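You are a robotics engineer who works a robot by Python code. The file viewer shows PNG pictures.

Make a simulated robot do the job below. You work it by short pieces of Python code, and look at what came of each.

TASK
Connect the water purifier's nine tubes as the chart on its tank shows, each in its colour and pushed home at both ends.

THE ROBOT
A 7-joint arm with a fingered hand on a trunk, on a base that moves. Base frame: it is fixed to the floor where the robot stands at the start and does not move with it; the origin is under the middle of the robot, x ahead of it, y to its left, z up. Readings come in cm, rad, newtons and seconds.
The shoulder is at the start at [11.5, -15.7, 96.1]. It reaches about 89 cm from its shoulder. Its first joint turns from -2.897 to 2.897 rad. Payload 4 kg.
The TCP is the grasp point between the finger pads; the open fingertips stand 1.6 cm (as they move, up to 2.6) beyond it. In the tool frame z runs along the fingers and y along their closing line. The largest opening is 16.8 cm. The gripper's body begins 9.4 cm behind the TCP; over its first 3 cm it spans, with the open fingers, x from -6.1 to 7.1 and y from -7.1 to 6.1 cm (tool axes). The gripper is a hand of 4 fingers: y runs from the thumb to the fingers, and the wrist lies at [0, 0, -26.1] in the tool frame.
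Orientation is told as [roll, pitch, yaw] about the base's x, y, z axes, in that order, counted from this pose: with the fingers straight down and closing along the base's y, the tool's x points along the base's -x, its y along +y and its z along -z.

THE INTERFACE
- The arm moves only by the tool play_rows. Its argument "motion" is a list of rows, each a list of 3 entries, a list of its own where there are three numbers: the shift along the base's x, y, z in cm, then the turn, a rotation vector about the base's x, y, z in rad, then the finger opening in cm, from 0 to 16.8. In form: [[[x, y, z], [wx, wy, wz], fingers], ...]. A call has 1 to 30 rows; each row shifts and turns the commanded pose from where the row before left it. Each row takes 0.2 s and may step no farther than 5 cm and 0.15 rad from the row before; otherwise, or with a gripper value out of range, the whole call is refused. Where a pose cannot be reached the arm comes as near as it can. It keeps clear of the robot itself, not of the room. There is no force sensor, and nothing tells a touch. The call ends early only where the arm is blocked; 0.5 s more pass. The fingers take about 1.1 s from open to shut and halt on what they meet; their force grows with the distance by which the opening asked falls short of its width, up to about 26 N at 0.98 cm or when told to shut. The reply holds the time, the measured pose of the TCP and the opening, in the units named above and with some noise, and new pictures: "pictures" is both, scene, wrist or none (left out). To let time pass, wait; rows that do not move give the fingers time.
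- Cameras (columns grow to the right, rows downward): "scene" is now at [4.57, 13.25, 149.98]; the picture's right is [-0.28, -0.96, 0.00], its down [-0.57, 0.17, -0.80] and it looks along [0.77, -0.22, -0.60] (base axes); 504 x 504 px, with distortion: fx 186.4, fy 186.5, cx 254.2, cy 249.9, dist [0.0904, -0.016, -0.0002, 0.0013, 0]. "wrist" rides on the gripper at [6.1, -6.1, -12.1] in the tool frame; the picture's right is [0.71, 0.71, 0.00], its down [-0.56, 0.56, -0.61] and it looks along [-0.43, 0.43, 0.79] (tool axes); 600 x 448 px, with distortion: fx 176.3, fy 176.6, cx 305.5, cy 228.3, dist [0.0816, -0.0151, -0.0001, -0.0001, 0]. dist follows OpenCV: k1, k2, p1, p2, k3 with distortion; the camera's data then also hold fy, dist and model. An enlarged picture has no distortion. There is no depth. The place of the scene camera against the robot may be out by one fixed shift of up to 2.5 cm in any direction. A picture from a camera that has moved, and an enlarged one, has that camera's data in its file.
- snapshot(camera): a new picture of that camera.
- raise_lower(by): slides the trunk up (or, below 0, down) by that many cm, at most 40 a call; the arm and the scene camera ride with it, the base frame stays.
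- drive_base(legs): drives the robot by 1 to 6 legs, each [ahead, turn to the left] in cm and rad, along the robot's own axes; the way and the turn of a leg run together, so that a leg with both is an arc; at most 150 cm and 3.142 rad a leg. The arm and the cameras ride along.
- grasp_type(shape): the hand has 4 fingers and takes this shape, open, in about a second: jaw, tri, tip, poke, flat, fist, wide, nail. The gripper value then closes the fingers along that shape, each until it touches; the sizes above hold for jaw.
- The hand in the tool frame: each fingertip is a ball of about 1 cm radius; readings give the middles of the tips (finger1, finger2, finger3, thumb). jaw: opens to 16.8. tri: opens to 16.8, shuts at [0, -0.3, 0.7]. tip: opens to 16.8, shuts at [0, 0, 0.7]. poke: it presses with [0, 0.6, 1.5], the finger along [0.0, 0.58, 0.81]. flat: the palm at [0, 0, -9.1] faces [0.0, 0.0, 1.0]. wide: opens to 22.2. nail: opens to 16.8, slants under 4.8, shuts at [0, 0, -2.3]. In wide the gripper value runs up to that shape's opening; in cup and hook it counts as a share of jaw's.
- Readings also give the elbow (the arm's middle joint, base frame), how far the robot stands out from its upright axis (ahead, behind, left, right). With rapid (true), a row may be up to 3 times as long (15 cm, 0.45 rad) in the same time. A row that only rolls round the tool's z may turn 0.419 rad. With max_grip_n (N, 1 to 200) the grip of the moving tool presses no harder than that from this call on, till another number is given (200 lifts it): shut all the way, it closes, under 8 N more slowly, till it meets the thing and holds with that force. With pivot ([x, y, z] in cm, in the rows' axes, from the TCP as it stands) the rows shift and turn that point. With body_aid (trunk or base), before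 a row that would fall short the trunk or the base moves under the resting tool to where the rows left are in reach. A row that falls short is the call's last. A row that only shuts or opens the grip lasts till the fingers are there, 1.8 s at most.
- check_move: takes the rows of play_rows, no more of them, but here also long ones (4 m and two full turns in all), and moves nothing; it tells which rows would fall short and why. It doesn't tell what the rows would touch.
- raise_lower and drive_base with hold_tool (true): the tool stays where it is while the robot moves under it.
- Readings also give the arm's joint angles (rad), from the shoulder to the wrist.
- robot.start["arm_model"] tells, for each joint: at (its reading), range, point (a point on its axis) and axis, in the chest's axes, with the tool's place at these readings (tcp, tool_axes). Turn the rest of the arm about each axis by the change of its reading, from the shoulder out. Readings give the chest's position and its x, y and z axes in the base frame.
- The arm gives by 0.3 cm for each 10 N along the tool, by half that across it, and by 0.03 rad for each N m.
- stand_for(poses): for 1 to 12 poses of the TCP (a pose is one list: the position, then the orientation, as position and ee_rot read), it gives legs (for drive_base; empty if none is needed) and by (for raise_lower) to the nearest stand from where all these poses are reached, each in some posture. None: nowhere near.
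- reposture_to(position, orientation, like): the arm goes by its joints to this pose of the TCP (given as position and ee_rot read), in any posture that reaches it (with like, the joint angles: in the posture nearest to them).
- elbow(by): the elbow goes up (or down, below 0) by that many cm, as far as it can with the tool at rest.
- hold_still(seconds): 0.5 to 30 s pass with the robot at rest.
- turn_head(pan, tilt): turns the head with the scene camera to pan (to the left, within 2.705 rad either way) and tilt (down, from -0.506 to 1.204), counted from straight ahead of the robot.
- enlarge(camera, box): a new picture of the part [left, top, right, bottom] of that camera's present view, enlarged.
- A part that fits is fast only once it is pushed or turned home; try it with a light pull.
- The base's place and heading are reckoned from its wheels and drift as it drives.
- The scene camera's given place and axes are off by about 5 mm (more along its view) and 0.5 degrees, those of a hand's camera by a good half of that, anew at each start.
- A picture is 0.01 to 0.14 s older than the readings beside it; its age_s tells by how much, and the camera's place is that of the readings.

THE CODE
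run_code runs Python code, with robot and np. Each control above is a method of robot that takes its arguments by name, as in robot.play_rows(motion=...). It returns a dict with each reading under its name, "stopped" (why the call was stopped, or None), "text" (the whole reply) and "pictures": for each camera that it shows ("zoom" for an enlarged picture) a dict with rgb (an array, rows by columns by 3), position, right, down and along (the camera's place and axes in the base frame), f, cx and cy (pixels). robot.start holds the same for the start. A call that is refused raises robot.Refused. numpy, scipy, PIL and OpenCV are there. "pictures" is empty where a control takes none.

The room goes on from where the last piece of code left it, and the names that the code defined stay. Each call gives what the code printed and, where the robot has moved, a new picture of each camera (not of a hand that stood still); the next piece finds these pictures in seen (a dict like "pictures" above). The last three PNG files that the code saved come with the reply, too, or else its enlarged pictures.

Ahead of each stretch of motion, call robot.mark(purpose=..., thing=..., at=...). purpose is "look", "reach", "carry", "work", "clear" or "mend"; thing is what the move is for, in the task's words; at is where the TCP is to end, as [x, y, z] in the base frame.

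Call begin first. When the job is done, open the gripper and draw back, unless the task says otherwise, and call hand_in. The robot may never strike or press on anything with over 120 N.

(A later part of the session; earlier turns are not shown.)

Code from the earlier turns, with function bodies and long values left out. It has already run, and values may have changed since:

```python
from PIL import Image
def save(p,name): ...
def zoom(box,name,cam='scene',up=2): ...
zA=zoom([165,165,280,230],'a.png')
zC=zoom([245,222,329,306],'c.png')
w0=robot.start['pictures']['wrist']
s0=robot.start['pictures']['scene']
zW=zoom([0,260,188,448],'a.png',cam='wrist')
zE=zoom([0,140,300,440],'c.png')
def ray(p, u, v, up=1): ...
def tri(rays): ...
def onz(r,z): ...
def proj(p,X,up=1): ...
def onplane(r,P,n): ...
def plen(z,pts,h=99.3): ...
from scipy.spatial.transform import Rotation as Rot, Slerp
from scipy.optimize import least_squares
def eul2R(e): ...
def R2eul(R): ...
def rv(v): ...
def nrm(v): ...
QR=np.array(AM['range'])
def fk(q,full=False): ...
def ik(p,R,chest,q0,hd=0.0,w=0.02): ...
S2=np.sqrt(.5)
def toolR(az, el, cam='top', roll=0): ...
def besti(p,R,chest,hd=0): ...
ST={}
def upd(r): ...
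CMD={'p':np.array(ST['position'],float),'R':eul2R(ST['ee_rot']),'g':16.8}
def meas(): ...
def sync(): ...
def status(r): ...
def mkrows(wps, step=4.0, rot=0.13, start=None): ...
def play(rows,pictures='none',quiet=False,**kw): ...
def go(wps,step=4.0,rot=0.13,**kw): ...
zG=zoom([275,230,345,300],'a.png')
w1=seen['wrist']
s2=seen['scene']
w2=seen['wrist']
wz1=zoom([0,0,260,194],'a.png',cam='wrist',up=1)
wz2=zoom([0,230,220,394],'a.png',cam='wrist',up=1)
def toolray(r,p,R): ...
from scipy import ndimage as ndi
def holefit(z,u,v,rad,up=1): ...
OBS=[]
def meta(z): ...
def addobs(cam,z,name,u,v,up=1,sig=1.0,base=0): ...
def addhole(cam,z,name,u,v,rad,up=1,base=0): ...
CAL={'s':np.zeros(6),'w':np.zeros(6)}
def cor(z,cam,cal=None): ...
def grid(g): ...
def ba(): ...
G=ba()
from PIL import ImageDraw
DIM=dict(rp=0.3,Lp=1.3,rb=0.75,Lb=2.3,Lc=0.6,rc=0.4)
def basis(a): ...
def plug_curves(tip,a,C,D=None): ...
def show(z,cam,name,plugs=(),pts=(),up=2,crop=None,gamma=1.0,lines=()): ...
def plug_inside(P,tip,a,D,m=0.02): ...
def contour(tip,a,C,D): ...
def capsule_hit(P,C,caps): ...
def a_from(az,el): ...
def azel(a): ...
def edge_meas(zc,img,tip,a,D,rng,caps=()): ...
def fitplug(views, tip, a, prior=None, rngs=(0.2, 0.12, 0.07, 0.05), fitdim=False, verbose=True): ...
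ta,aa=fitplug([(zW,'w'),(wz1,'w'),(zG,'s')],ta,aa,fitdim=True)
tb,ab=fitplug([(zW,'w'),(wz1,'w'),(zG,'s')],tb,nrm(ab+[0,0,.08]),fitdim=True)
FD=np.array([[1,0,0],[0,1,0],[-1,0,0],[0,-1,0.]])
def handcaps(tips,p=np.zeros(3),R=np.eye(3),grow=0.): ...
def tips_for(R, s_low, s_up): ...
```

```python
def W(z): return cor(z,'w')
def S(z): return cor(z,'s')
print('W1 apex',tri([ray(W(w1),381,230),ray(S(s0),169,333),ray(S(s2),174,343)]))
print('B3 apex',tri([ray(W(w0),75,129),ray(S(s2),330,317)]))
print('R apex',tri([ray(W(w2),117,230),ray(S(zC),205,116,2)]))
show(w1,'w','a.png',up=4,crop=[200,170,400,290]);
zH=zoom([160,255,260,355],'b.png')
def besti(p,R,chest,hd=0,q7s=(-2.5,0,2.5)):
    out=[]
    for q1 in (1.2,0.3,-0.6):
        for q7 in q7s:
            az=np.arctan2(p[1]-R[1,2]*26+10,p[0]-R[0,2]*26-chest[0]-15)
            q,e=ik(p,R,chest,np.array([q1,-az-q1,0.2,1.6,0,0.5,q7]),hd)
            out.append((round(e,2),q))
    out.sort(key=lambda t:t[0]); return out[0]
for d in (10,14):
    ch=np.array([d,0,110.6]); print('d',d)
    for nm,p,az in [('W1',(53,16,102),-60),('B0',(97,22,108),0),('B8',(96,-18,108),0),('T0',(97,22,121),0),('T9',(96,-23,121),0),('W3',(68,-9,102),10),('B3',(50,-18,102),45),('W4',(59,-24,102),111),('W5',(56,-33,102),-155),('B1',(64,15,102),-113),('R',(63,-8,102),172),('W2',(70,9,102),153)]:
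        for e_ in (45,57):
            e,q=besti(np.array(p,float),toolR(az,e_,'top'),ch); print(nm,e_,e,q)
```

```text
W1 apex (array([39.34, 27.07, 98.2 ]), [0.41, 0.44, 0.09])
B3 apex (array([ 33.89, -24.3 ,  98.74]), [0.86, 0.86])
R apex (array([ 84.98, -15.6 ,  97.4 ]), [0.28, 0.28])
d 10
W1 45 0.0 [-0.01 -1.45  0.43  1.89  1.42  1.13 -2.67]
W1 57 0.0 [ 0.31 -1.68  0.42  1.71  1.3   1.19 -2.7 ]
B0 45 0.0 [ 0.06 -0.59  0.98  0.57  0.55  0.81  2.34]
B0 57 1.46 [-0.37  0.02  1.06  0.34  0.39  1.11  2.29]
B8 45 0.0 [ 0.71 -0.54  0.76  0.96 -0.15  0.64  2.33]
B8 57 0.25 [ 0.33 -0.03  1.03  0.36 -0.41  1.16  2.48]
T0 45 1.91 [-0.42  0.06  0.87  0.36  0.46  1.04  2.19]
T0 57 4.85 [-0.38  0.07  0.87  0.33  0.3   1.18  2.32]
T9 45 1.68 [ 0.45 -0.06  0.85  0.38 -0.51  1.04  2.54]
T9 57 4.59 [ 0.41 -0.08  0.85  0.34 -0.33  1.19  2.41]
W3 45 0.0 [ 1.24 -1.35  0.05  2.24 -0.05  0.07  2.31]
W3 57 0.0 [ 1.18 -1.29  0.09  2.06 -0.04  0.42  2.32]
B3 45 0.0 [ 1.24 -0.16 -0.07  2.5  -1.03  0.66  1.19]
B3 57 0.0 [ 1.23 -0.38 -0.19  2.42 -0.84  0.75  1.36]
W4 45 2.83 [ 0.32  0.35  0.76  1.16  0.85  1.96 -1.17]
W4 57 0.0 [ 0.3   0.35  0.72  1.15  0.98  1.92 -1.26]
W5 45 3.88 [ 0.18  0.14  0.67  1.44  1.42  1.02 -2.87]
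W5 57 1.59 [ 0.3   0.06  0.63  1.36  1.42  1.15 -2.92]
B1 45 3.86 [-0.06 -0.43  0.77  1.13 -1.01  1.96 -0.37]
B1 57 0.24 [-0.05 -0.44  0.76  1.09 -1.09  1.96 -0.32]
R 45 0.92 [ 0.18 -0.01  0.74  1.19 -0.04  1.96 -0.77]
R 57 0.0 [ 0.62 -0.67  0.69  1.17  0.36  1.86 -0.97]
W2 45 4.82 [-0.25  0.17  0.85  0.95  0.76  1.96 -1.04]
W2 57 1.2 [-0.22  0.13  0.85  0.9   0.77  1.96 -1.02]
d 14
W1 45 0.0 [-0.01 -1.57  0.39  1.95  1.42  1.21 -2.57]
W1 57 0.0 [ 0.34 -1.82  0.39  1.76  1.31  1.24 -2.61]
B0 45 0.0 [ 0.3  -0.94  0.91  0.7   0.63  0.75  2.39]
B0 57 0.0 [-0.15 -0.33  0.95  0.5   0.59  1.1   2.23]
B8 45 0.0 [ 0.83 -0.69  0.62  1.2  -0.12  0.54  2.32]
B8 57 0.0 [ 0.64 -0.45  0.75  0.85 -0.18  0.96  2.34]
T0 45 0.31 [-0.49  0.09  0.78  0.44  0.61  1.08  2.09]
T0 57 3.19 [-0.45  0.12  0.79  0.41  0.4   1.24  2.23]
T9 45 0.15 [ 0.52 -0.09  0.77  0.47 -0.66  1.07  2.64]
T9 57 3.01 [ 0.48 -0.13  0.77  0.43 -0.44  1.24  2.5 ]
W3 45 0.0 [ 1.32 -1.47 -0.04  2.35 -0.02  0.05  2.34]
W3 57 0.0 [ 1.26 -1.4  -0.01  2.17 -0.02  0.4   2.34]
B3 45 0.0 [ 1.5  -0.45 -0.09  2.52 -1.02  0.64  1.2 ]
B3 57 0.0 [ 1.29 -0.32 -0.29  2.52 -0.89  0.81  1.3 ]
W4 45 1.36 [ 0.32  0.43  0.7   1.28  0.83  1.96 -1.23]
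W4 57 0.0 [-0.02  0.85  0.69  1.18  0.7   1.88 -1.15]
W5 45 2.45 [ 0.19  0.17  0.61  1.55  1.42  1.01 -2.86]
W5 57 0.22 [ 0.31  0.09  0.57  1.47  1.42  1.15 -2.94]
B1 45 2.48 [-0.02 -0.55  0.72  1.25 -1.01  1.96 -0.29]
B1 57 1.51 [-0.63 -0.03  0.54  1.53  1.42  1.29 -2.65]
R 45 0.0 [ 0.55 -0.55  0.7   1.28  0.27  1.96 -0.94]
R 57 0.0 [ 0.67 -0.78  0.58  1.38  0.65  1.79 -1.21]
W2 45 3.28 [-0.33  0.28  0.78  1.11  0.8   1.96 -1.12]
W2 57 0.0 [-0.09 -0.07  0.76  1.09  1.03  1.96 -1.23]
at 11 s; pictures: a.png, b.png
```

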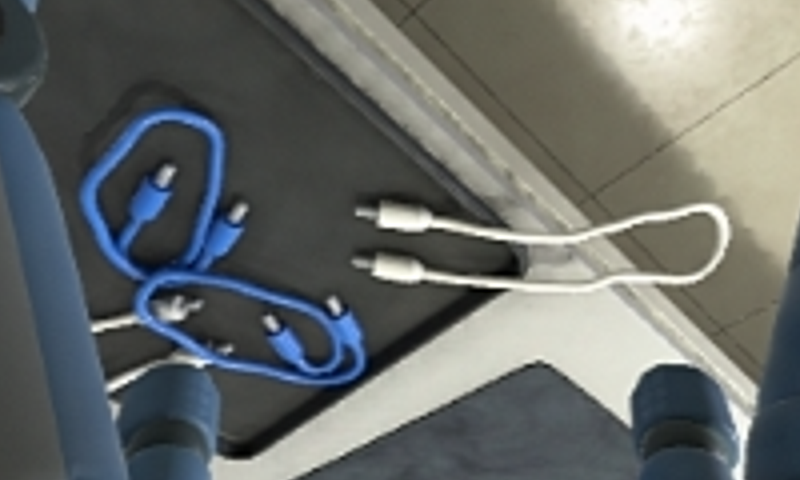

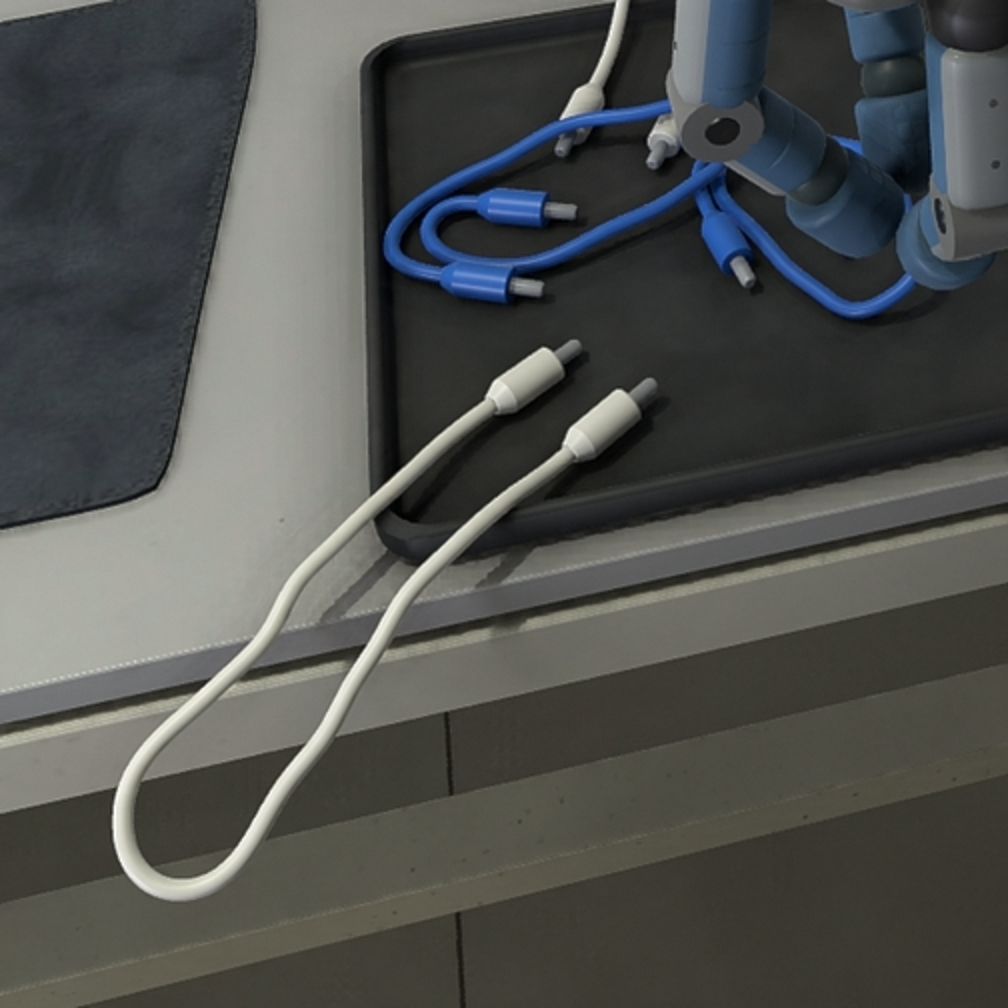

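```python
print('edge',[onz(ray(S(zE),*p_,2),99.3) for p_ in [(0,690),(500,590),(950,505)]],onz(ray(S(zG),900,745,2),99.3))
print('crossbar', [tri([ray(S(zE),*a_,2),ray(S(s2),*b_)]) for a_,b_ in []])
print('base plate',[onz(ray(S(zA),*p_,2),99.3) for p_ in [(122,745),(936,648)]])
robot.mark(purpose='reach',thing='white tube',at=[54,2,120])
r=upd(robot.grasp_type(shape='jaw')); CMD['g']=16.8
r=upd(robot.drive_base(legs=[[14,0]])); print(r['text']); sync()
```

```text
edge [array([47.35, 66.29, 99.3 ]), array([46.33, 29.95, 99.3 ]), array([ 44.52, -12.41,  99.3 ])] [ 46.31 -35.36  99.3 ]
crossbar []
base plate [array([100.93,  26.01,  99.3 ]), array([ 99.5 , -26.49,  99.3 ])]
t: 13.0
position: [54.05, 1.85, 119.78]
ee_rot: [0.001, 0.001, -0.004]
gripper_width: 16.77
shape: jaw
fingertips: [[9.35, -0.04, 0.68], [0.04, 9.39, 0.73], [-9.46, 0.01, 0.66], [0.0, -9.45, 0.62]]
joint angles: [0.756, -1.304, -0.201, 1.574, 0.0, 1.766, -1.023]
elbow: [30.52, -12.4, 136.74]
trunk travel left (down, up): [-58.8, 0.2]
robot x, y, heading: [13.76, -0.3, -0.005]
stands out: [50.6, 25.5, 26.7, 26.7]
chest position: [14.02, -0.11, 110.44]
chest axes: [[1.0, -0.0036, -0.0005], [0.0036, 1.0, 0.0], [0.0005, 0.0, 1.0]]
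head pan, tilt: [-0.281, 0.641]
at 13 s; pictures: scene, wrist
```

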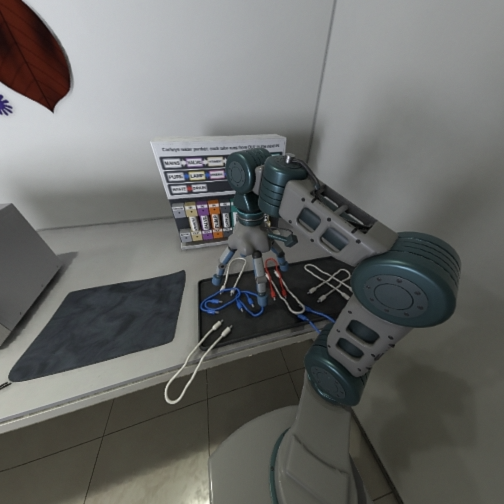

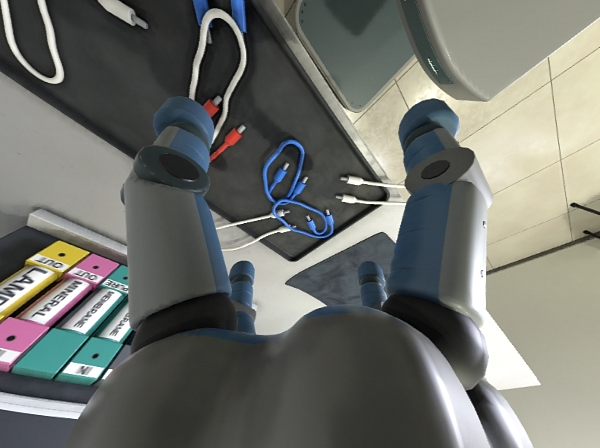

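```python
BASE={0:np.zeros(3),1:np.zeros(3)}; CURB=1
def cor(z,cam,cal=None,base=None):
    c=(cal or CAL)[cam]; Rc=np.c_[z['right'],z['down'],z['along']]
    U,_,Vt=np.linalg.svd(Rc); Rc=U@Vt
    o=dict(z); R2=Rc@rv(c[3:]); P=np.array(z['position'])+(Rc@c[:3] if cam=='w' else c[:3])
    if base is not None:
        Rb=rv([0,0,base[2]]); P=Rb@P+[base[0],base[1],0]; R2=Rb@R2
    o['position']=P; o['right'],o['down'],o['along']=R2.T; return o
def grid(g):
    ey=np.array([np.sin(g[3]),-np.cos(g[3]),0]); P={}
    for i in range(10):
        P[f'B{i}']=g[:3]+ey*5.0*i; P[f'T{i}']=P[f'B{i}']+[0,0,13.]
    del P['B9'],P['T6']; return P
G=G[:4]
def zbox(cam,X,half,name=None,up=2):
    # zoom around a 3D point (or list of points)
    p_=robot.snapshot(camera=cam)['pictures'][cam]; pc=cor(p_,cam[0]); uv=np.atleast_2d(proj(pc,X)); H,Wd=p_['rgb'].shape[:2]
    c=(uv.min(0)+uv.max(0))/2; h=(uv.max(0)-uv.min(0))/2+half; asp=Wd/H; hw=max(h[0],h[1]*asp); hh=hw/asp
    c=np.clip(c,[hw,hh],[Wd-hw,H-hh])
    box=[int(max(0,c[0]-hw)),int(max(0,c[1]-hh)),int(min(Wd,c[0]+hw)),int(min(H,c[1]+hh))]
    z=robot.enlarge(camera=cam,box=box)['pictures']['zoom']
    if name: Image.fromarray(z['rgb']).resize((int(z['rgb'].shape[1]*up),int(z['rgb'].shape[0]*up)),Image.BICUBIC).save(name)
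    return z
def findholes(z,cam,tol=0.9,add=True,verbose=True):
    zc=cor(z,cam); out={}; H,Wd=z['rgb'].shape[:2]
    for n,X in grid(G).items():
        if (X-zc['position'])@zc['along']<3: continue
        uv=proj(zc,X)
        if not(5<uv[0]<Wd-5 and 5<uv[1]<H-5): continue
        J=np.c_[proj(zc,X+[0,.1,0])-uv,proj(zc,X+[0,0,.1])-uv]*10
        # rectify a patch on the face
        ss=np.linspace(-1.3,1.3,53); yy,zz=np.meshgrid(ss,ss); ey=np.array([-np.sin(G[3]),np.cos(G[3]),0])
        Pp=X+yy[...,None]*ey+zz[...,None]*np.array([0,0,1.]); q=proj(zc,Pp.reshape(-1,3))
        g=ndi.map_coordinates(z['rgb'].astype(float).max(2),[q[:,1],q[:,0]],order=1,cval=0).reshape(53,53)
        sm=ndi.gaussian_filter(g,2.5); sm2=np.where(np.hypot(yy,zz)<tol,sm,999); iy,ix=np.unravel_index(sm2.argmin(),sm.shape)
        rr=np.hypot(yy-ss[ix],zz-ss[iy]); lo=np.median(g[rr<.2]); ring=g[(rr>.42)&(rr<.6)]; bg=np.percentile(ring,15)
        if bg<lo*1.5+8: continue
        th=lo+(min(bg,lo+70)-lo)*.5; lab,_=ndi.label(g<th); m=lab==lab[iy,ix]
        if lab[iy,ix]==0: continue
        cy_,cz_=yy[m].mean(),zz[m].mean(); dia=2*np.sqrt(m.sum()*.0025/np.pi); ev=np.linalg.eigvalsh(np.cov(np.c_[yy[m],zz[m]].T))
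        if not(.52<dia<.8) or ev[1]/ev[0]>1.35: continue
        Xh=X+cy_*ey+[0,0,cz_]; out[n]=(round(cy_,2),round(cz_,2),round(dia,2))
        if add: addobs(cam,z,n,*proj(zc,Xh),1,0.5,CURB)
    if verbose: print(cam,'holes(dy,dz,dia)',{k:tuple(map(float,v)) for k,v in out.items()})
    return out
def ba(verbose=True):
    global G
    free=sorted({o['name'] for o in OBS if len(o['name'])!=2}); others=[b for b in BASE if b!=CURB]
    X0=[tri([ray(cor(o['z'],o['cam'],None,BASE[o['base']]),*o['uv']) for o in OBS if o['name']==n])[0] for n in free]
    groups={}
    for o in OBS: groups.setdefault((o['cam'],o['base'],tuple(o['z']['position']),tuple(o['z']['along']),o['z']['f'],o['z']['cx'],o['z']['cy']),[]).append(o)
    poses=sorted({k[:4] for k in groups}); k0=16+3*len(others); k1=k0+3*len(free)
    x0=np.r_[CAL['s'],CAL['w'],G,np.ravel([BASE[b] for b in others]),np.ravel(X0)]
    def f(x):
        cal={'s':x[:6],'w':x[6:12]}; P=grid(x[12:16]); P.update({n:x[k0+3*i:k0+3+3*i] for i,n in enumerate(free)})
        bs={b:x[16+3*i:19+3*i] for i,b in enumerate(others)}; bs[CURB]=None; res=[]
        for k,os_ in groups.items():
            zc=cor(os_[0]['z'],k[0],cal,bs[k[1]]); X=np.array([P[o['name']] for o in os_]); r_=proj(zc,X)-np.array([o['uv'] for o in os_])
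            dep=(X-zc['position'])@zc['along']; sg=np.hypot([o['sig'] for o in os_],0.03*zc['f']/dep)   # plus reading noise
            res.append((r_/sg[:,None]).ravel())
        return np.r_[np.concatenate(res),x[:3]/1.5,x[3:6]/0.007,x[6:9]/0.25,x[9:12]/0.004,(x[16:k0].reshape(-1,3)/[1,1,.02]).ravel()]
    s=least_squares(f,x0,loss='soft_l1'); x=s.x; sd=np.sqrt(np.diag(np.linalg.inv(s.jac.T@s.jac)))
    CAL['s'],CAL['w'],G=x[:6],x[6:12],x[12:16]
    for i,b in enumerate(others): BASE[b]=x[16+3*i:19+3*i]
    if verbose: print('BA n',len(OBS),'rms',np.sqrt((s.fun**2).mean()).round(2),'s',x[:3],x[3:6]*57.3,'w',x[6:9],x[9:12]*57.3,sd[6:9],'\n grid',G.round(3).tolist(),sd[12:15],'bases',{b:BASE[b].round(3).tolist() for b in others})
GP=grid(G)
zs=zbox('scene',[GP['B0'],GP['T4']],15); findholes(zs,'s')
zw=zbox('wrist',[GP['B8'],GP['T7'],GP['T5'],GP['B5']],15); findholes(zw,'w')
ba()
zs=zbox('scene',[[54,13,100.5]],42,'a.png'); zw=zbox('wrist',[[54,13,100.5]],50,'b.png')
```

```text
s holes(dy,dz,dia) {'B0': (-0.24, 0.07, 0.64), 'T0': (-0.24, 0.06, 0.64), 'B1': (-0.23, 0.06, 0.65), 'T1': (-0.22, 0.05, 0.66), 'B2': (-0.22, 0.05, 0.64), 'T2': (-0.21, 0.03, 0.63), 'B3': (-0.2, 0.05, 0.63), 'T3': (-0.2, 0.03, 0.63), 'B4': (-0.2, 0.04, 0.61), 'T4': (-0.19, 0.03, 0.62)}
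w holes(dy,dz,dia) {'T5': (-0.21, 0.1, 0.67), 'B6': (-0.2, 0.11, 0.67), 'B7': (-0.2, 0.1, 0.68), 'T7': (-0.18, 0.09, 0.68), 'B8': (-0.19, 0.1, 0.68)}
BA n 70 rms 0.38 s [-0.65 -1.46 -0.57] [ 0.06 -0.12  0.14] w [0.01 0.03 0.01] [ 0.14  0.09 -0.46] [0.25 0.25 0.25] 
 grid [100.137, 22.019, 106.486, -0.028] [0.28 0.31 0.27] bases {0: [0.121, -0.372, 0.002]}
at 13 s; pictures: a.png, b.png
```

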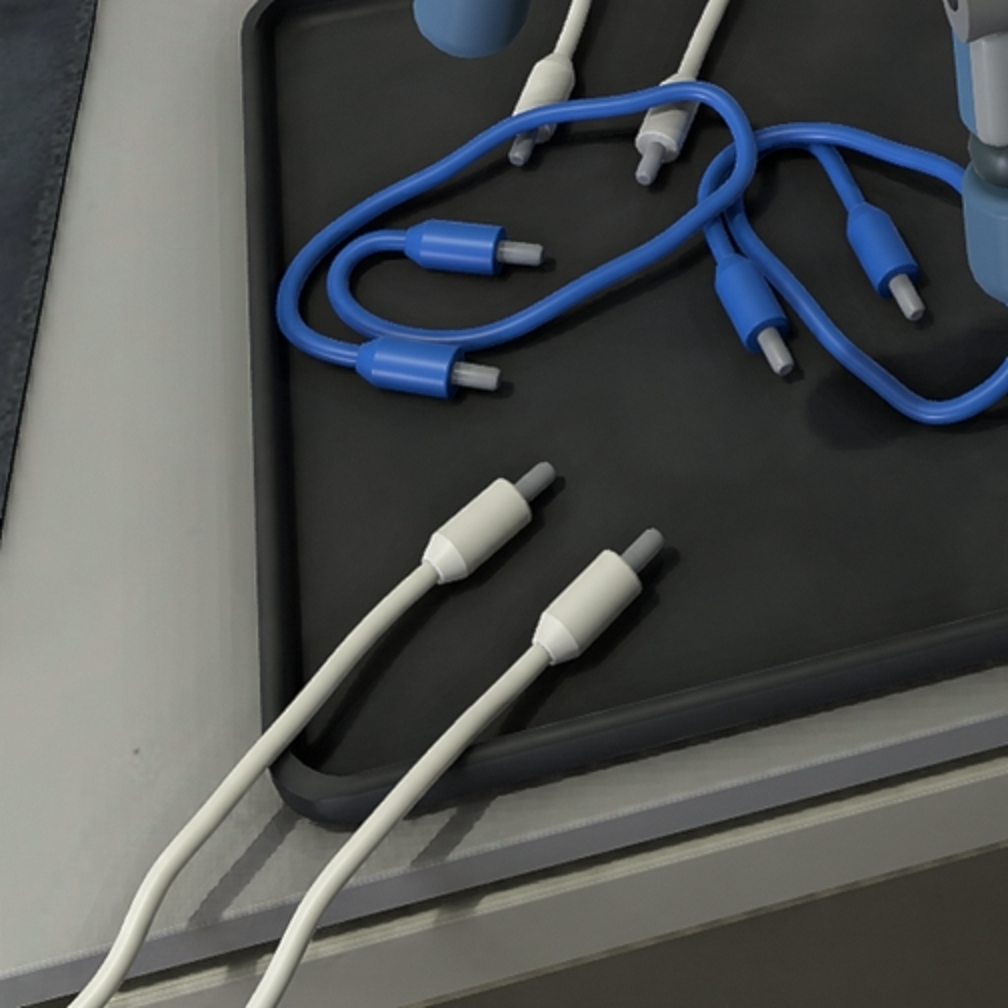

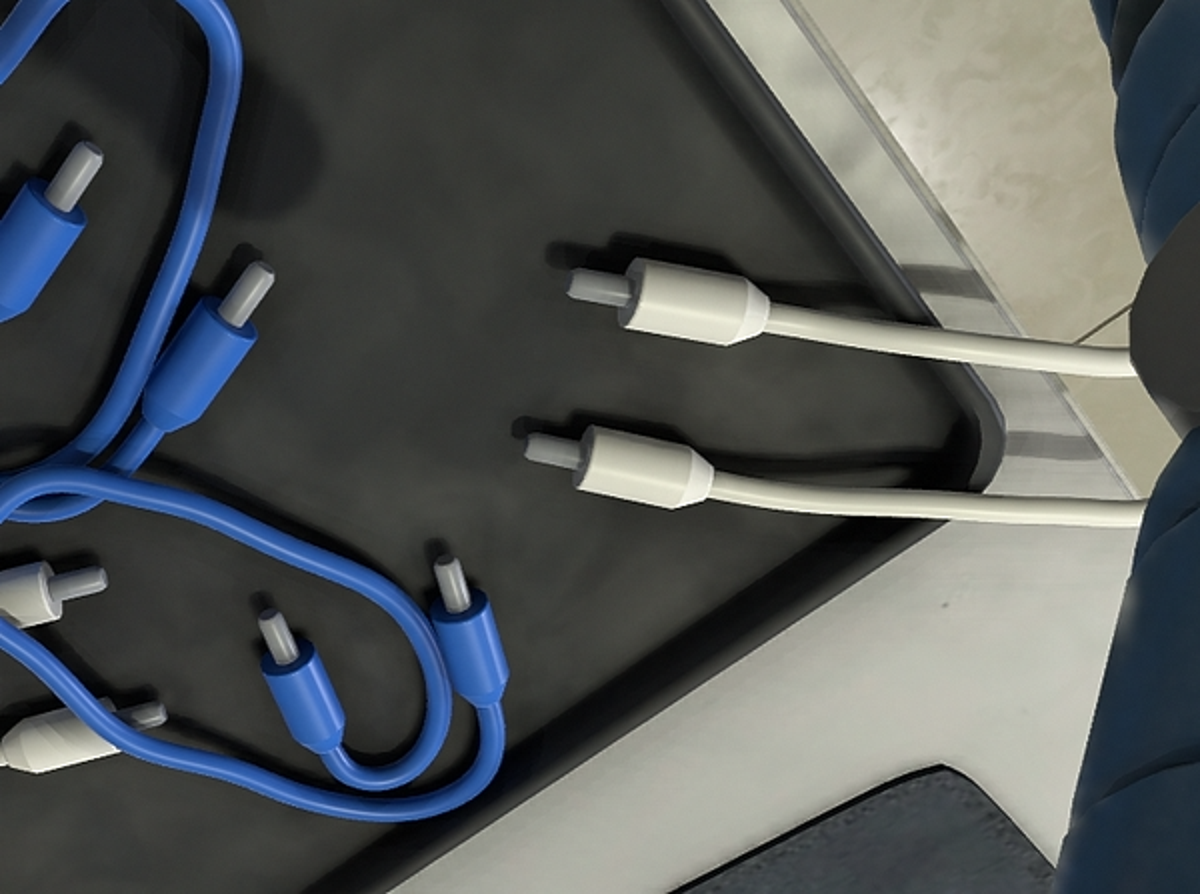

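```python
def init2(views):
    # views: (z,cam,tip_px,junction_px) at up=2
    t=tri([ray(cor(z,c),*a,2) for z,c,a,b in views]); j=tri([ray(cor(z,c),*b,2) for z,c,a,b in views])
    print('init',t,j,np.linalg.norm(t[0]-j[0]).round(2)); return t[0],nrm(t[0]-j[0])
PL={}
for n,(a1,b1,a2,b2) in {'W1a':((548,469),(432,570),(528,447),(710,485)),'W1b':((657,536),(543,652),(570,283),(766,317)),'B1a':((541,254),(408,242),(271,614),(328,745)),'B1b':((499,378),(360,357),(445,560),(488,700)),'B2a':((785,367),(725,260),(262,268),(155,422))}.items():
    t,a=init2([(zs,'s',a1,b1),(zw,'w',a2,b2)]); PL[n]=fitplug([(zs,'s'),(zw,'w')],t,a)
show(zw,'w','a.png',PL.values(),up=3,crop=[100,100,420,400]);
for a_,b_ in [((275,750),(900,508)),((420,790),(960,352)),((370,630),(800,495))]: print(tri([ray(S(zs),*a_,2),ray(W(zw),*b_,2)]))
print('rim corner',tri([ray(S(zs),300,797,2),ray(W(zw),990,445,2)]))
```

```text
init (array([ 55.44,  11.77, 100.38]), [0.0, 0.0]) (array([ 53.09,  15.12, 100.78]), [0.0, 0.0]) 4.11
fit tip [ 55.47  11.72 100.33] az,el [-55.7  -4.2] n [78, 91] med 0.59 sd [0.01 0.01 0.02] [0.41 0.73] {}
init (array([ 52.43,   9.31, 100.71]), [0.0, 0.0]) (array([ 50.02,  12.67, 100.82]), [0.01, 0.01]) 4.14
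fit tip [ 52.45   9.27 100.71] az,el [-55.2   0.5] n [78, 89] med 0.69 sd [0.01 0.01 0.02] [0.32 0.69] {}
init (array([ 62.46,  10.87, 100.57]), [0.03, 0.03]) (array([ 64.15,  14.65, 100.5 ]), [0.03, 0.03]) 4.15
fit tip [ 62.56  10.86 100.43] az,el [-113.6   -0.4] n [92, 93] med 0.34 sd [0.01 0.01 0.02] [0.28 0.5 ] {}
init (array([ 58.6 ,  12.65, 100.49]), [0.02, 0.02]) (array([ 60.41,  16.38, 100.54]), [0.02, 0.02]) 4.14
fit tip [ 58.61  12.65 100.42] az,el [-116.8   -0. ] n [90, 92] med 0.42 sd [0.01 0.01 0.02] [0.24 0.49] {}
init (array([ 56.76,   4.8 , 100.37]), [0.02, 0.02]) (array([ 60.86,   5.64, 100.36]), [0.04, 0.04]) 4.19
fit tip [ 56.68   4.81 100.36] az,el [-169.    -0.1] n [93, 90] med 0.45 sd [0.01 0.01 0.02] [0.21 0.51] {}
(array([50.46, 19.63, 99.15]), [0.13, 0.13])
(array([ 47.52,  16.1 , 100.77]), [0.09, 0.09])
(array([ 51.86,  16.8 , 100.73]), [0.05, 0.05])
rim corner (array([ 48.24,  18.84, 100.43]), [0.03, 0.03])
at 13 s; pictures: a.png
```

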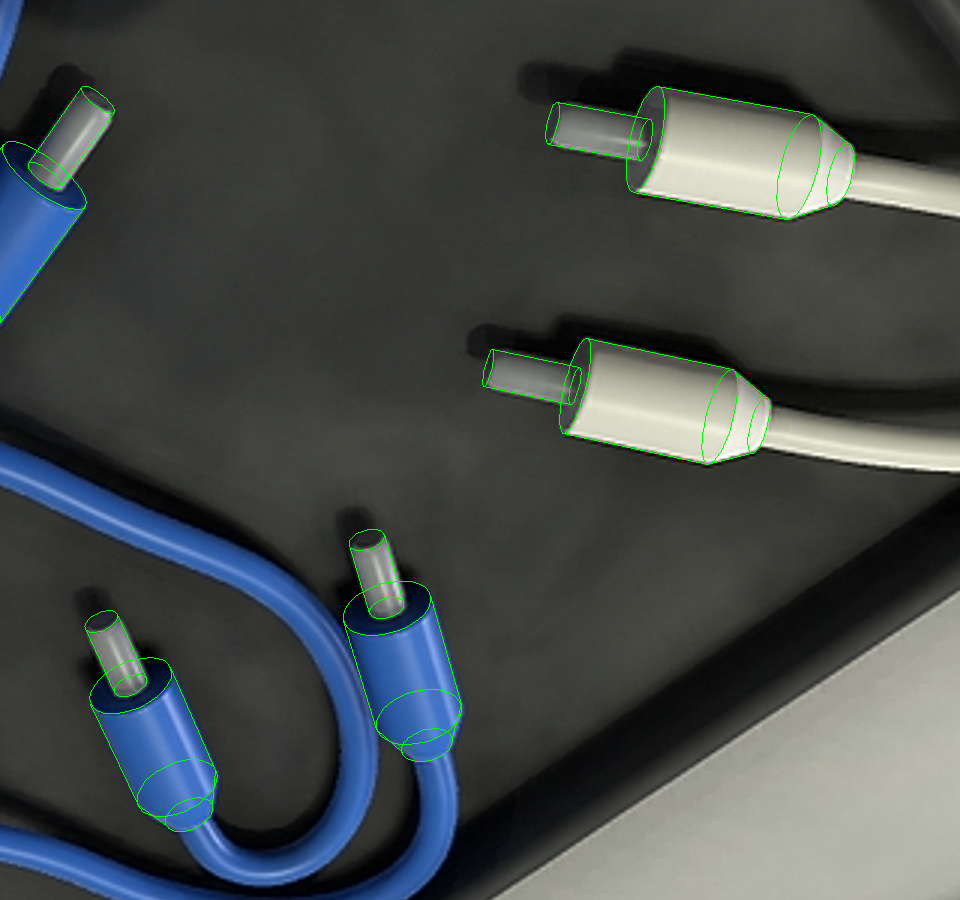

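```python
UH=np.array([S2,-S2,0]); ZH=np.array([0,0,1.]); WH=np.cross(UH,ZH); RT=0.96
def op(s): return 2*(s*np.sqrt(2)-RT)
def tcp_for(pinch,R,s): return np.array(pinch)+R@(s*UH-0.65*ZH)
def mkrows(wps,step=4.0,rot=0.13,start=None):
    p,R,g=start if start else (CMD['p'].copy(),CMD['R'].copy(),CMD['g']); rows=[]
    for w in wps:
        p1=p if w[0] is None else np.array(w[0],float); R1=R if w[1] is None else w[1]; g1=g if w[2] is None else w[2]
        st=w[3] if len(w)>3 else step
        dr=Rot.from_matrix(R1@R.T).as_rotvec()
        n=max(1,int(np.ceil(np.linalg.norm(p1-p)/st-1e-6)),int(np.ceil(np.linalg.norm(dr)/rot-1e-6)))
        m=max(1,min(n,int(abs(g1-g)/0.5)))
        for i in range(n): rows.append([[float(x) for x in (p1-p)/n],[float(x) for x in dr/n],float(g+(g1-g)*min(i+1,m)/m)])
        p,R,g=p1,R1,g1
    return rows
def chk(rows):
    # merge to <=30 rows for checking
    k=int(np.ceil(len(rows)/30)); out=[]
    for i in range(0,len(rows),k):
        d=np.zeros(3);R=np.eye(3)
        for a,b,g in rows[i:i+k]: d+=a; R=rv(b)@R
        out.append([d.tolist(),Rot.from_matrix(R).as_rotvec().tolist(),g])
    r=robot.check_move(motion=out); print(len(rows),'rows:',r['text']); return r
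t,a=PL['W1a']; az=np.degrees(azel(a)[0]); Rp=toolR(az,47,'top'); pinch=t-a*4.66; print(pinch)
hov=tcp_for(pinch,Rp,1.9)+[0,0,3.5]
rows=mkrows([(hov,Rp,op(1.9))]); r=chk(rows+mkrows([(hov-[0,0,4],None,None)],start=(hov,Rp,op(1.9)))); print(r.keys())
```

```text
[ 52.85  15.56 100.67]
13 rows: would fall short: row 9, 10, 11, 12 (row 9: joint 5, 6 at its end (1 is at the shoulder); short by 1.5 cm and 0.14 rad; another posture of the arm reaches the last pose; with body_aid the robot looks for a place from which the rows are in reach)
fingertips at the last pose, as now bent (base frame): [[50.8, 6.7, 106.1], [45.4, 14.7, 97.1], [56.3, 22.2, 97.1], [61.7, 14.2, 106.2]]
dict_keys(['stopped', 'text', 'would fall short', 'fingertips at the last pose, as now bent (base frame)', 'pictures'])
at 13 s; pictures: scene, wrist
```

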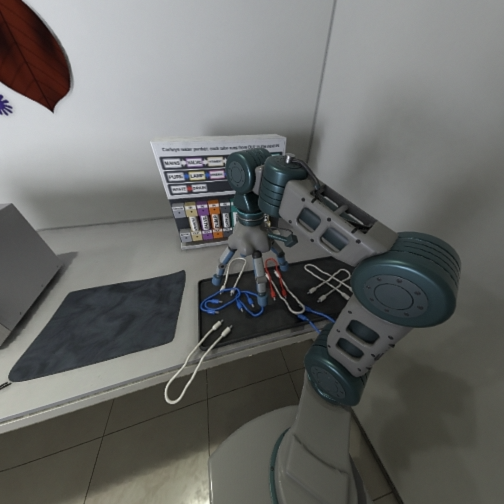

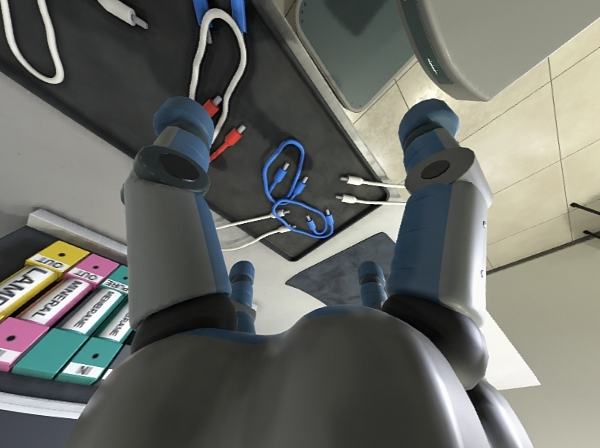

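```python
def chestT():
    return np.array(ST['chest position'],float),np.array(ST['chest axes'],float).T
def FK(q,full=False):
    c,C=chestT(); o=fk(q,True); return (c+C@o[0],C@o[1],c+o[2]@C.T) if full else (c+C@o[0],C@o[1])
def IK(p,R,q0,w=0.05,marg=0.12):
    q0=np.array(q0,float)
    def f(q):
        a,b=FK(q); pen=np.maximum(0,np.maximum(QR[:,0]+marg+.15-q,q-QR[:,1]+marg+.15))
        return np.r_[a-p,20*Rot.from_matrix(b@R.T).as_rotvec(),w*(q-q0),0.6*pen]
    s=least_squares(f,np.clip(q0,QR[:,0]+.03,QR[:,1]-.03),bounds=(QR[:,0]+.02,QR[:,1]-.02)); return s.x,round(float(np.linalg.norm(s.fun[:6])),2)
def qnow(): return np.array(ST['joint angles'],float)
def poses2rows(poses,g1=None,step=4.0,rot=0.14,gat=0.):
    # resample a dense pose list into rows
    P=np.array([p for p,R in poses]); Rs=Rot.from_matrix(np.array([R for p,R in poses]))
    c=np.maximum(np.linalg.norm(np.diff(P,axis=0),axis=1)/step,(Rs[1:]*Rs[:-1].inv()).magnitude()/rot)+1e-9; s=np.r_[0,np.cumsum(c)]
    n=int(np.ceil(s[-1])); si=np.linspace(0,s[-1],n+1); Pi=np.stack([np.interp(si,s,P[:,k]) for k in range(3)],1); Ri=Slerp(s,Rs)(np.clip(si,0,s[-1]))
    g=CMD['g']; g1=g if g1 is None else g1; i0=int(gat*n); m=max(1,min(n-i0,6,int(abs(g1-g)/0.5)))
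    return [[(Pi[i+1]-Pi[i]).tolist(),(Ri[i+1]*Ri[i].inv()).as_rotvec().tolist(),float(g+(g1-g)*np.clip(i+1-i0,0,m)/m)] for i in range(n)]
def jposes(qs,start=None,end=None,lift=0,n=60):
    # joint-space path through qs, corrected to start/end exactly at the given poses
    qs=np.array(qs); L=np.r_[0,np.cumsum(np.abs(np.diff(qs,axis=0)).max(1))]; T=np.linspace(0,1,n)
    if len(qs)>2:
        from scipy.interpolate import PchipInterpolator; Q=PchipInterpolator(L/L[-1],qs)(T)
    else: Q=qs[0]+T[:,None]*(qs[1]-qs[0])
    F=[FK(q) for q in Q]; start=start or (CMD['p'],CMD['R']); end=end or F[-1]
    d0,d1=start[0]-F[0][0],end[0]-F[-1][0]; r0=Rot.from_matrix(start[1]@F[0][1].T).as_rotvec(); r1=Rot.from_matrix(end[1]@F[-1][1].T).as_rotvec()
    return [(p+d0*(1-t)+d1*t+[0,0,lift*np.sin(np.pi*t)],rv(r0*(1-t)+r1*t)@R) for (p,R),t in zip(F,T)]
print('fk err',FK(qnow())[0]-meas()[0])
qh,e=IK(hov,Rp,[0.1,-1.5,0.3,1.9,1.3,1.2,-2.6]); print(qh,e, FK(qh,True)[2])
ps=jposes([qnow(),qh],end=(hov,Rp)); print(np.array([p for p,R in ps[::8]]))
rows=poses2rows(ps,op(1.9)); r=chk(rows+mkrows([(hov-[0,0,4],None,None)],start=(hov,Rp,op(1.9))))
```

```text
fk err [ 0.02 -0.08  0.15]
[-0.74 -0.64 -0.12  2.39  1.36  1.05 -2.75] 0.0 [[ 20.01  -0.13  94.47]
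 [ 32.28  11.05 102.46]
 [ 32.28  11.05 110.44]
 [ 32.39  11.55 136.9 ]
 [ 35.95  29.7  126.03]
 [ 43.37  29.47 125.01]
 [ 46.06  25.53 119.89]]
[[ 54.05   1.85 119.78]
 [ 55.4    6.48 116.43]
 [ 56.07  10.33 113.03]
 [ 56.15  13.2  109.82]
 [ 55.78  14.99 107.08]
 [ 55.15  15.75 105.19]
 [ 54.42  15.66 104.48]
 [ 53.67  15.05 105.24]]
13 rows: would fall short: row 10, 11, 12 (row 10: joint 5, 6 at its end (1 is at the shoulder); short by 0.2 cm and 0.07 rad; another posture of the arm reaches the last pose; with body_aid the robot looks for a place from which the rows are in reach)
fingertips at the last pose, as now bent (base frame): [[50.9, 6.7, 106.0], [45.5, 14.6, 97.1], [56.4, 22.1, 97.0], [61.8, 14.2, 106.1]]
at 13 s; pictures: scene, wrist
```

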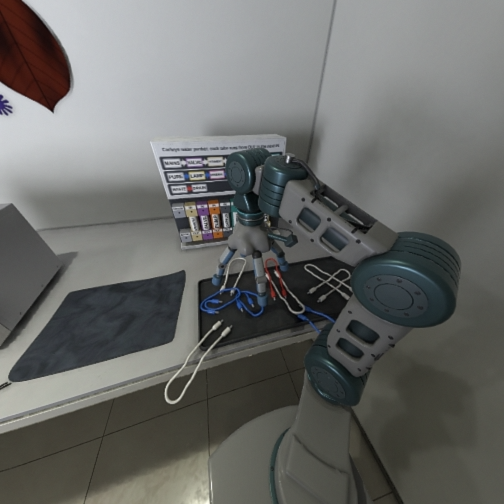

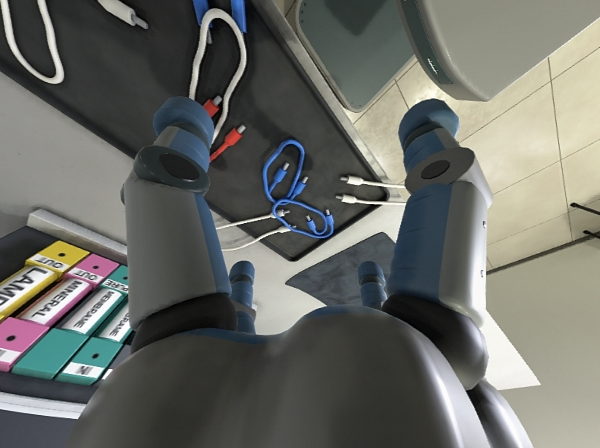

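```python
def chk(rows):
    k=int(np.ceil(len(rows)/30)); out=[]
    for i in range(0,len(rows),k):
        d=np.zeros(3);R=np.eye(3)
        for a,b,g in rows[i:i+k]: d+=a; R=rv(b)@R
        out.append([d.tolist(),Rot.from_matrix(R).as_rotvec().tolist(),g])
    r=robot.check_move(motion=out); print(len(rows),'rows:',r['text'].split('\n')[0][:230]); return r
for e_ in (47,52,57):
  for rot_ in (0.14,0.08):
    Rp=toolR(az,e_,'top'); hov=tcp_for(pinch,Rp,1.9)+[0,0,3.5]
    qh,e=IK(hov,Rp,[0.1,-1.5,0.3,1.9,1.3,1.2,-2.6]); 
    qm=(qnow()+qh)/2; qm[5]=1.0; qm[4]=0.7
    ps=jposes([qnow(),qm,qh],end=(hov,Rp),lift=2)
    rows=poses2rows(ps,op(1.9),rot=rot_); print(e_,qh,min(p[2] for p,R in ps).round(1),end=' '); r=chk(rows+mkrows([(hov-[0,0,4],None,None,2)],start=(hov,Rp,op(1.9))))
```

```text
47 [-0.74 -0.64 -0.12  2.39  1.36  1.05 -2.75] 105.9 17 rows: every row is in reach
47 [-0.74 -0.64 -0.12  2.39  1.36  1.05 -2.75] 105.9 26 rows: every row is in reach
52 [-0.57 -0.86 -0.14  2.34  1.34  1.12 -2.74] 105.9 17 rows: every row is in reach
52 [-0.57 -0.86 -0.14  2.34  1.34  1.12 -2.74] 105.9 26 rows: every row is in reach
57 [-0.44 -0.97 -0.17  2.3   1.29  1.17 -2.72] 105.8 17 rows: every row is in reach
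57 [-0.44 -0.97 -0.17  2.3   1.29  1.17 -2.72] 105.8 26 rows: every row is in reach
at 13 s; pictures: scene, wrist
```

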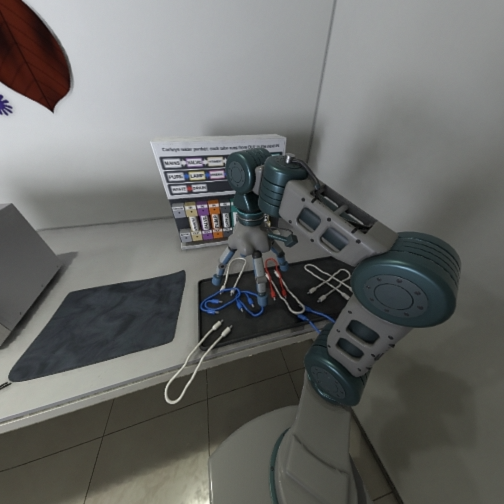

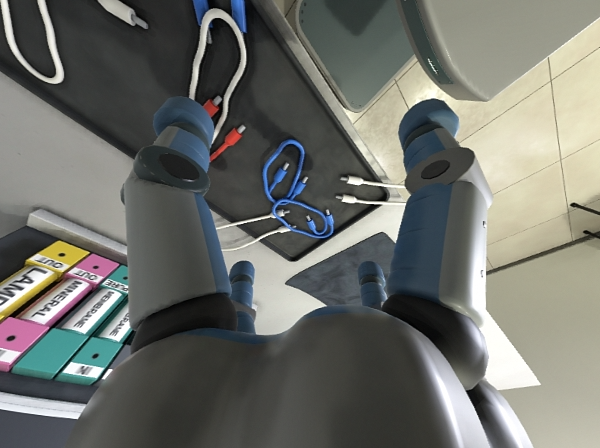

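```python
e_=47; Rp=toolR(az,e_,'top'); hov=tcp_for(pinch,Rp,1.9)+[0,0,3.0]
qh,e=IK(hov,Rp,[0.1,-1.5,0.3,1.9,1.3,1.2,-2.6]); qm=(qnow()+qh)/2; qm[5]=1.0; qm[4]=0.7
rows=poses2rows(jposes([qnow(),qm,qh],end=(hov,Rp),lift=2),op(1.9))
robot.mark(purpose='reach',thing='white tube',at=(hov-[0,0,3]).tolist())
r=play(rows); print(np.array(r['fingertips']),r['elbow'])
zw=zbox('wrist',[t-a*2],60); zs=zbox('scene',[t-a*2],42,'b.png')
p,R=meas(); tips=p+np.array(r['fingertips'])@R.T
show(zw,'w','a.png',[PL['W1a'],PL['W1b']],pts=tips);
```

```text
t 16.7 stop None p [ 53.29  14.7  105.55] e [-0.582, 0.502, 1.238] g 3.33 q [-0.76 -0.61 -0.13  2.42  1.33  1.04 -2.73] chest [ 14.08   0.06 110.39]
   err [-0.09 -0.08  0.11] [0.   0.   0.01]
[[ 2.73  0.11  0.61]
 [-0.04  2.76  0.72]
 [-2.64 -0.03  0.71]
 [-0.01 -2.71  0.7 ]] [32.15, 11.45, 136.82]
at 17 s; pictures: scene, wrist, b.png, a.png
```

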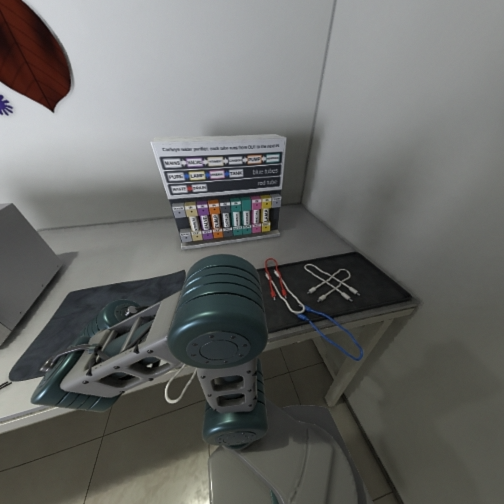

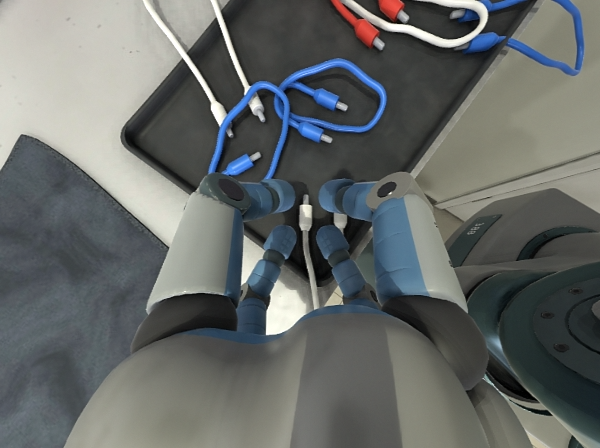

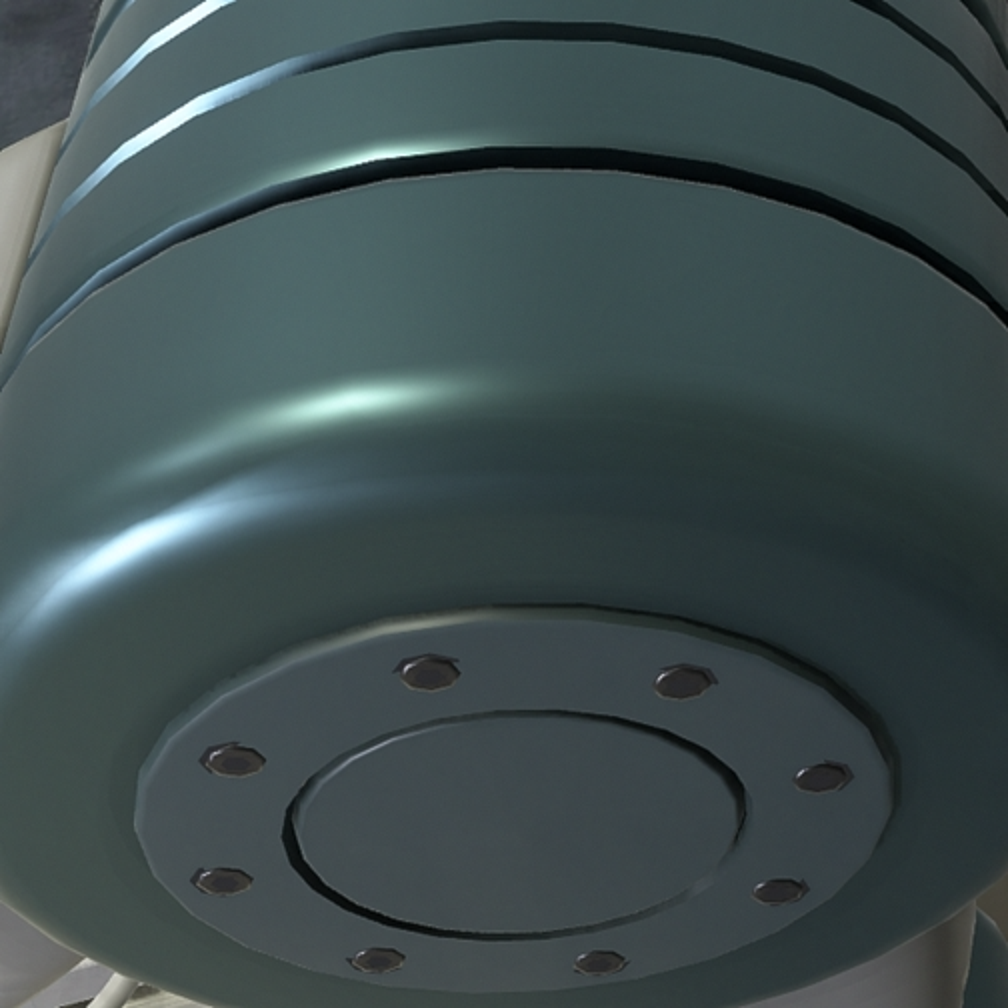

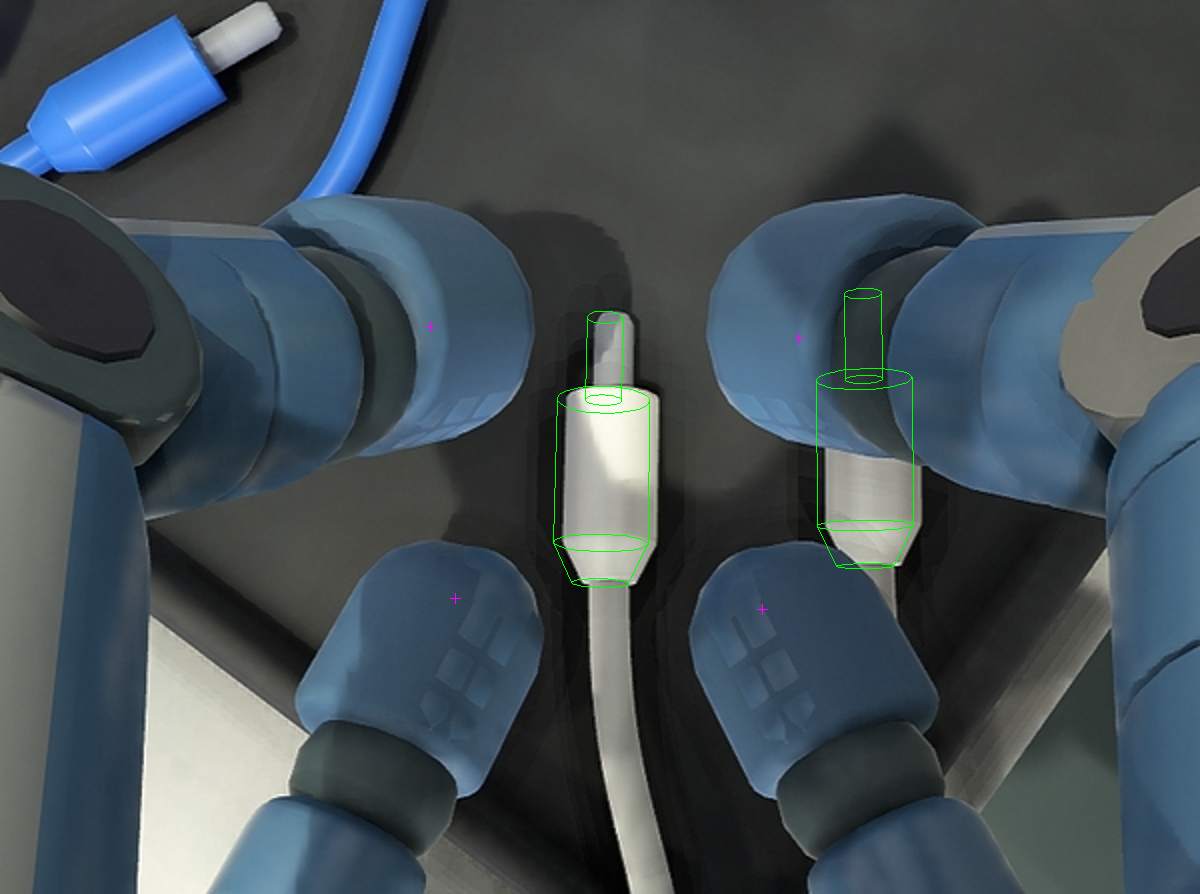

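```python
zs=zbox('scene',[GP['B0'],GP['T9']],8); findholes(zs,'s'); ba()
def caps_now(grow=0.05):
    p,R=meas(); return handcaps(ST['fingertips'],p,R,grow)
t1,a1=fitplug([(zw,'w',caps_now())],*PL['W1a'],prior=lambda t_,a_:[(a_[2]-PL['W1a'][1][2])/0.02])
print(PL['W1a'])
zR=zbox('scene',[[60,-8,100],[60,-45,100],[36,-25,99]],8,'b.png')
```

```text
s holes(dy,dz,dia) {'B0': (-0.0, 0.02, 0.62), 'T0': (-0.01, 0.01, 0.58), 'B1': (-0.0, 0.0, 0.62), 'T1': (-0.0, 0.01, 0.63), 'B2': (-0.0, -0.02, 0.59), 'T2': (-0.0, -0.01, 0.56), 'B3': (-0.0, -0.03, 0.59), 'T3': (-0.01, -0.01, 0.56), 'B4': (-0.01, -0.04, 0.57), 'T4': (-0.01, -0.02, 0.58), 'B5': (-0.02, -0.07, 0.61), 'T5': (-0.02, -0.04, 0.58), 'B6': (-0.03, -0.07, 0.62), 'B7': (-0.05, -0.09, 0.59), 'T7': (-0.04, -0.05, 0.59), 'B8': (-0.07, -0.1, 0.59), 'T8': (-0.06, -0.06, 0.62), 'T9': (-0.08, -0.07, 0.61)}
BA n 88 rms 0.37 s [-0.61 -1.48 -0.56] [ 0.08 -0.15  0.12] w [0.   0.03 0.01] [ 0.1   0.09 -0.49] [0.25 0.25 0.25] 
 grid [100.195, 22.044, 106.527, -0.031] [0.27 0.31 0.27] bases {0: [0.072, -0.133, -0.001]}
fit tip [ 55.37  11.64 100.31] az,el [-55.9  -4.7] n [78] med 0.24 sd [0.01 0.01 0.07] [0.18 0.68] {}
(array([ 55.47,  11.72, 100.33]), array([ 0.56, -0.82, -0.07]))
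at 17 s; pictures: b.png
```

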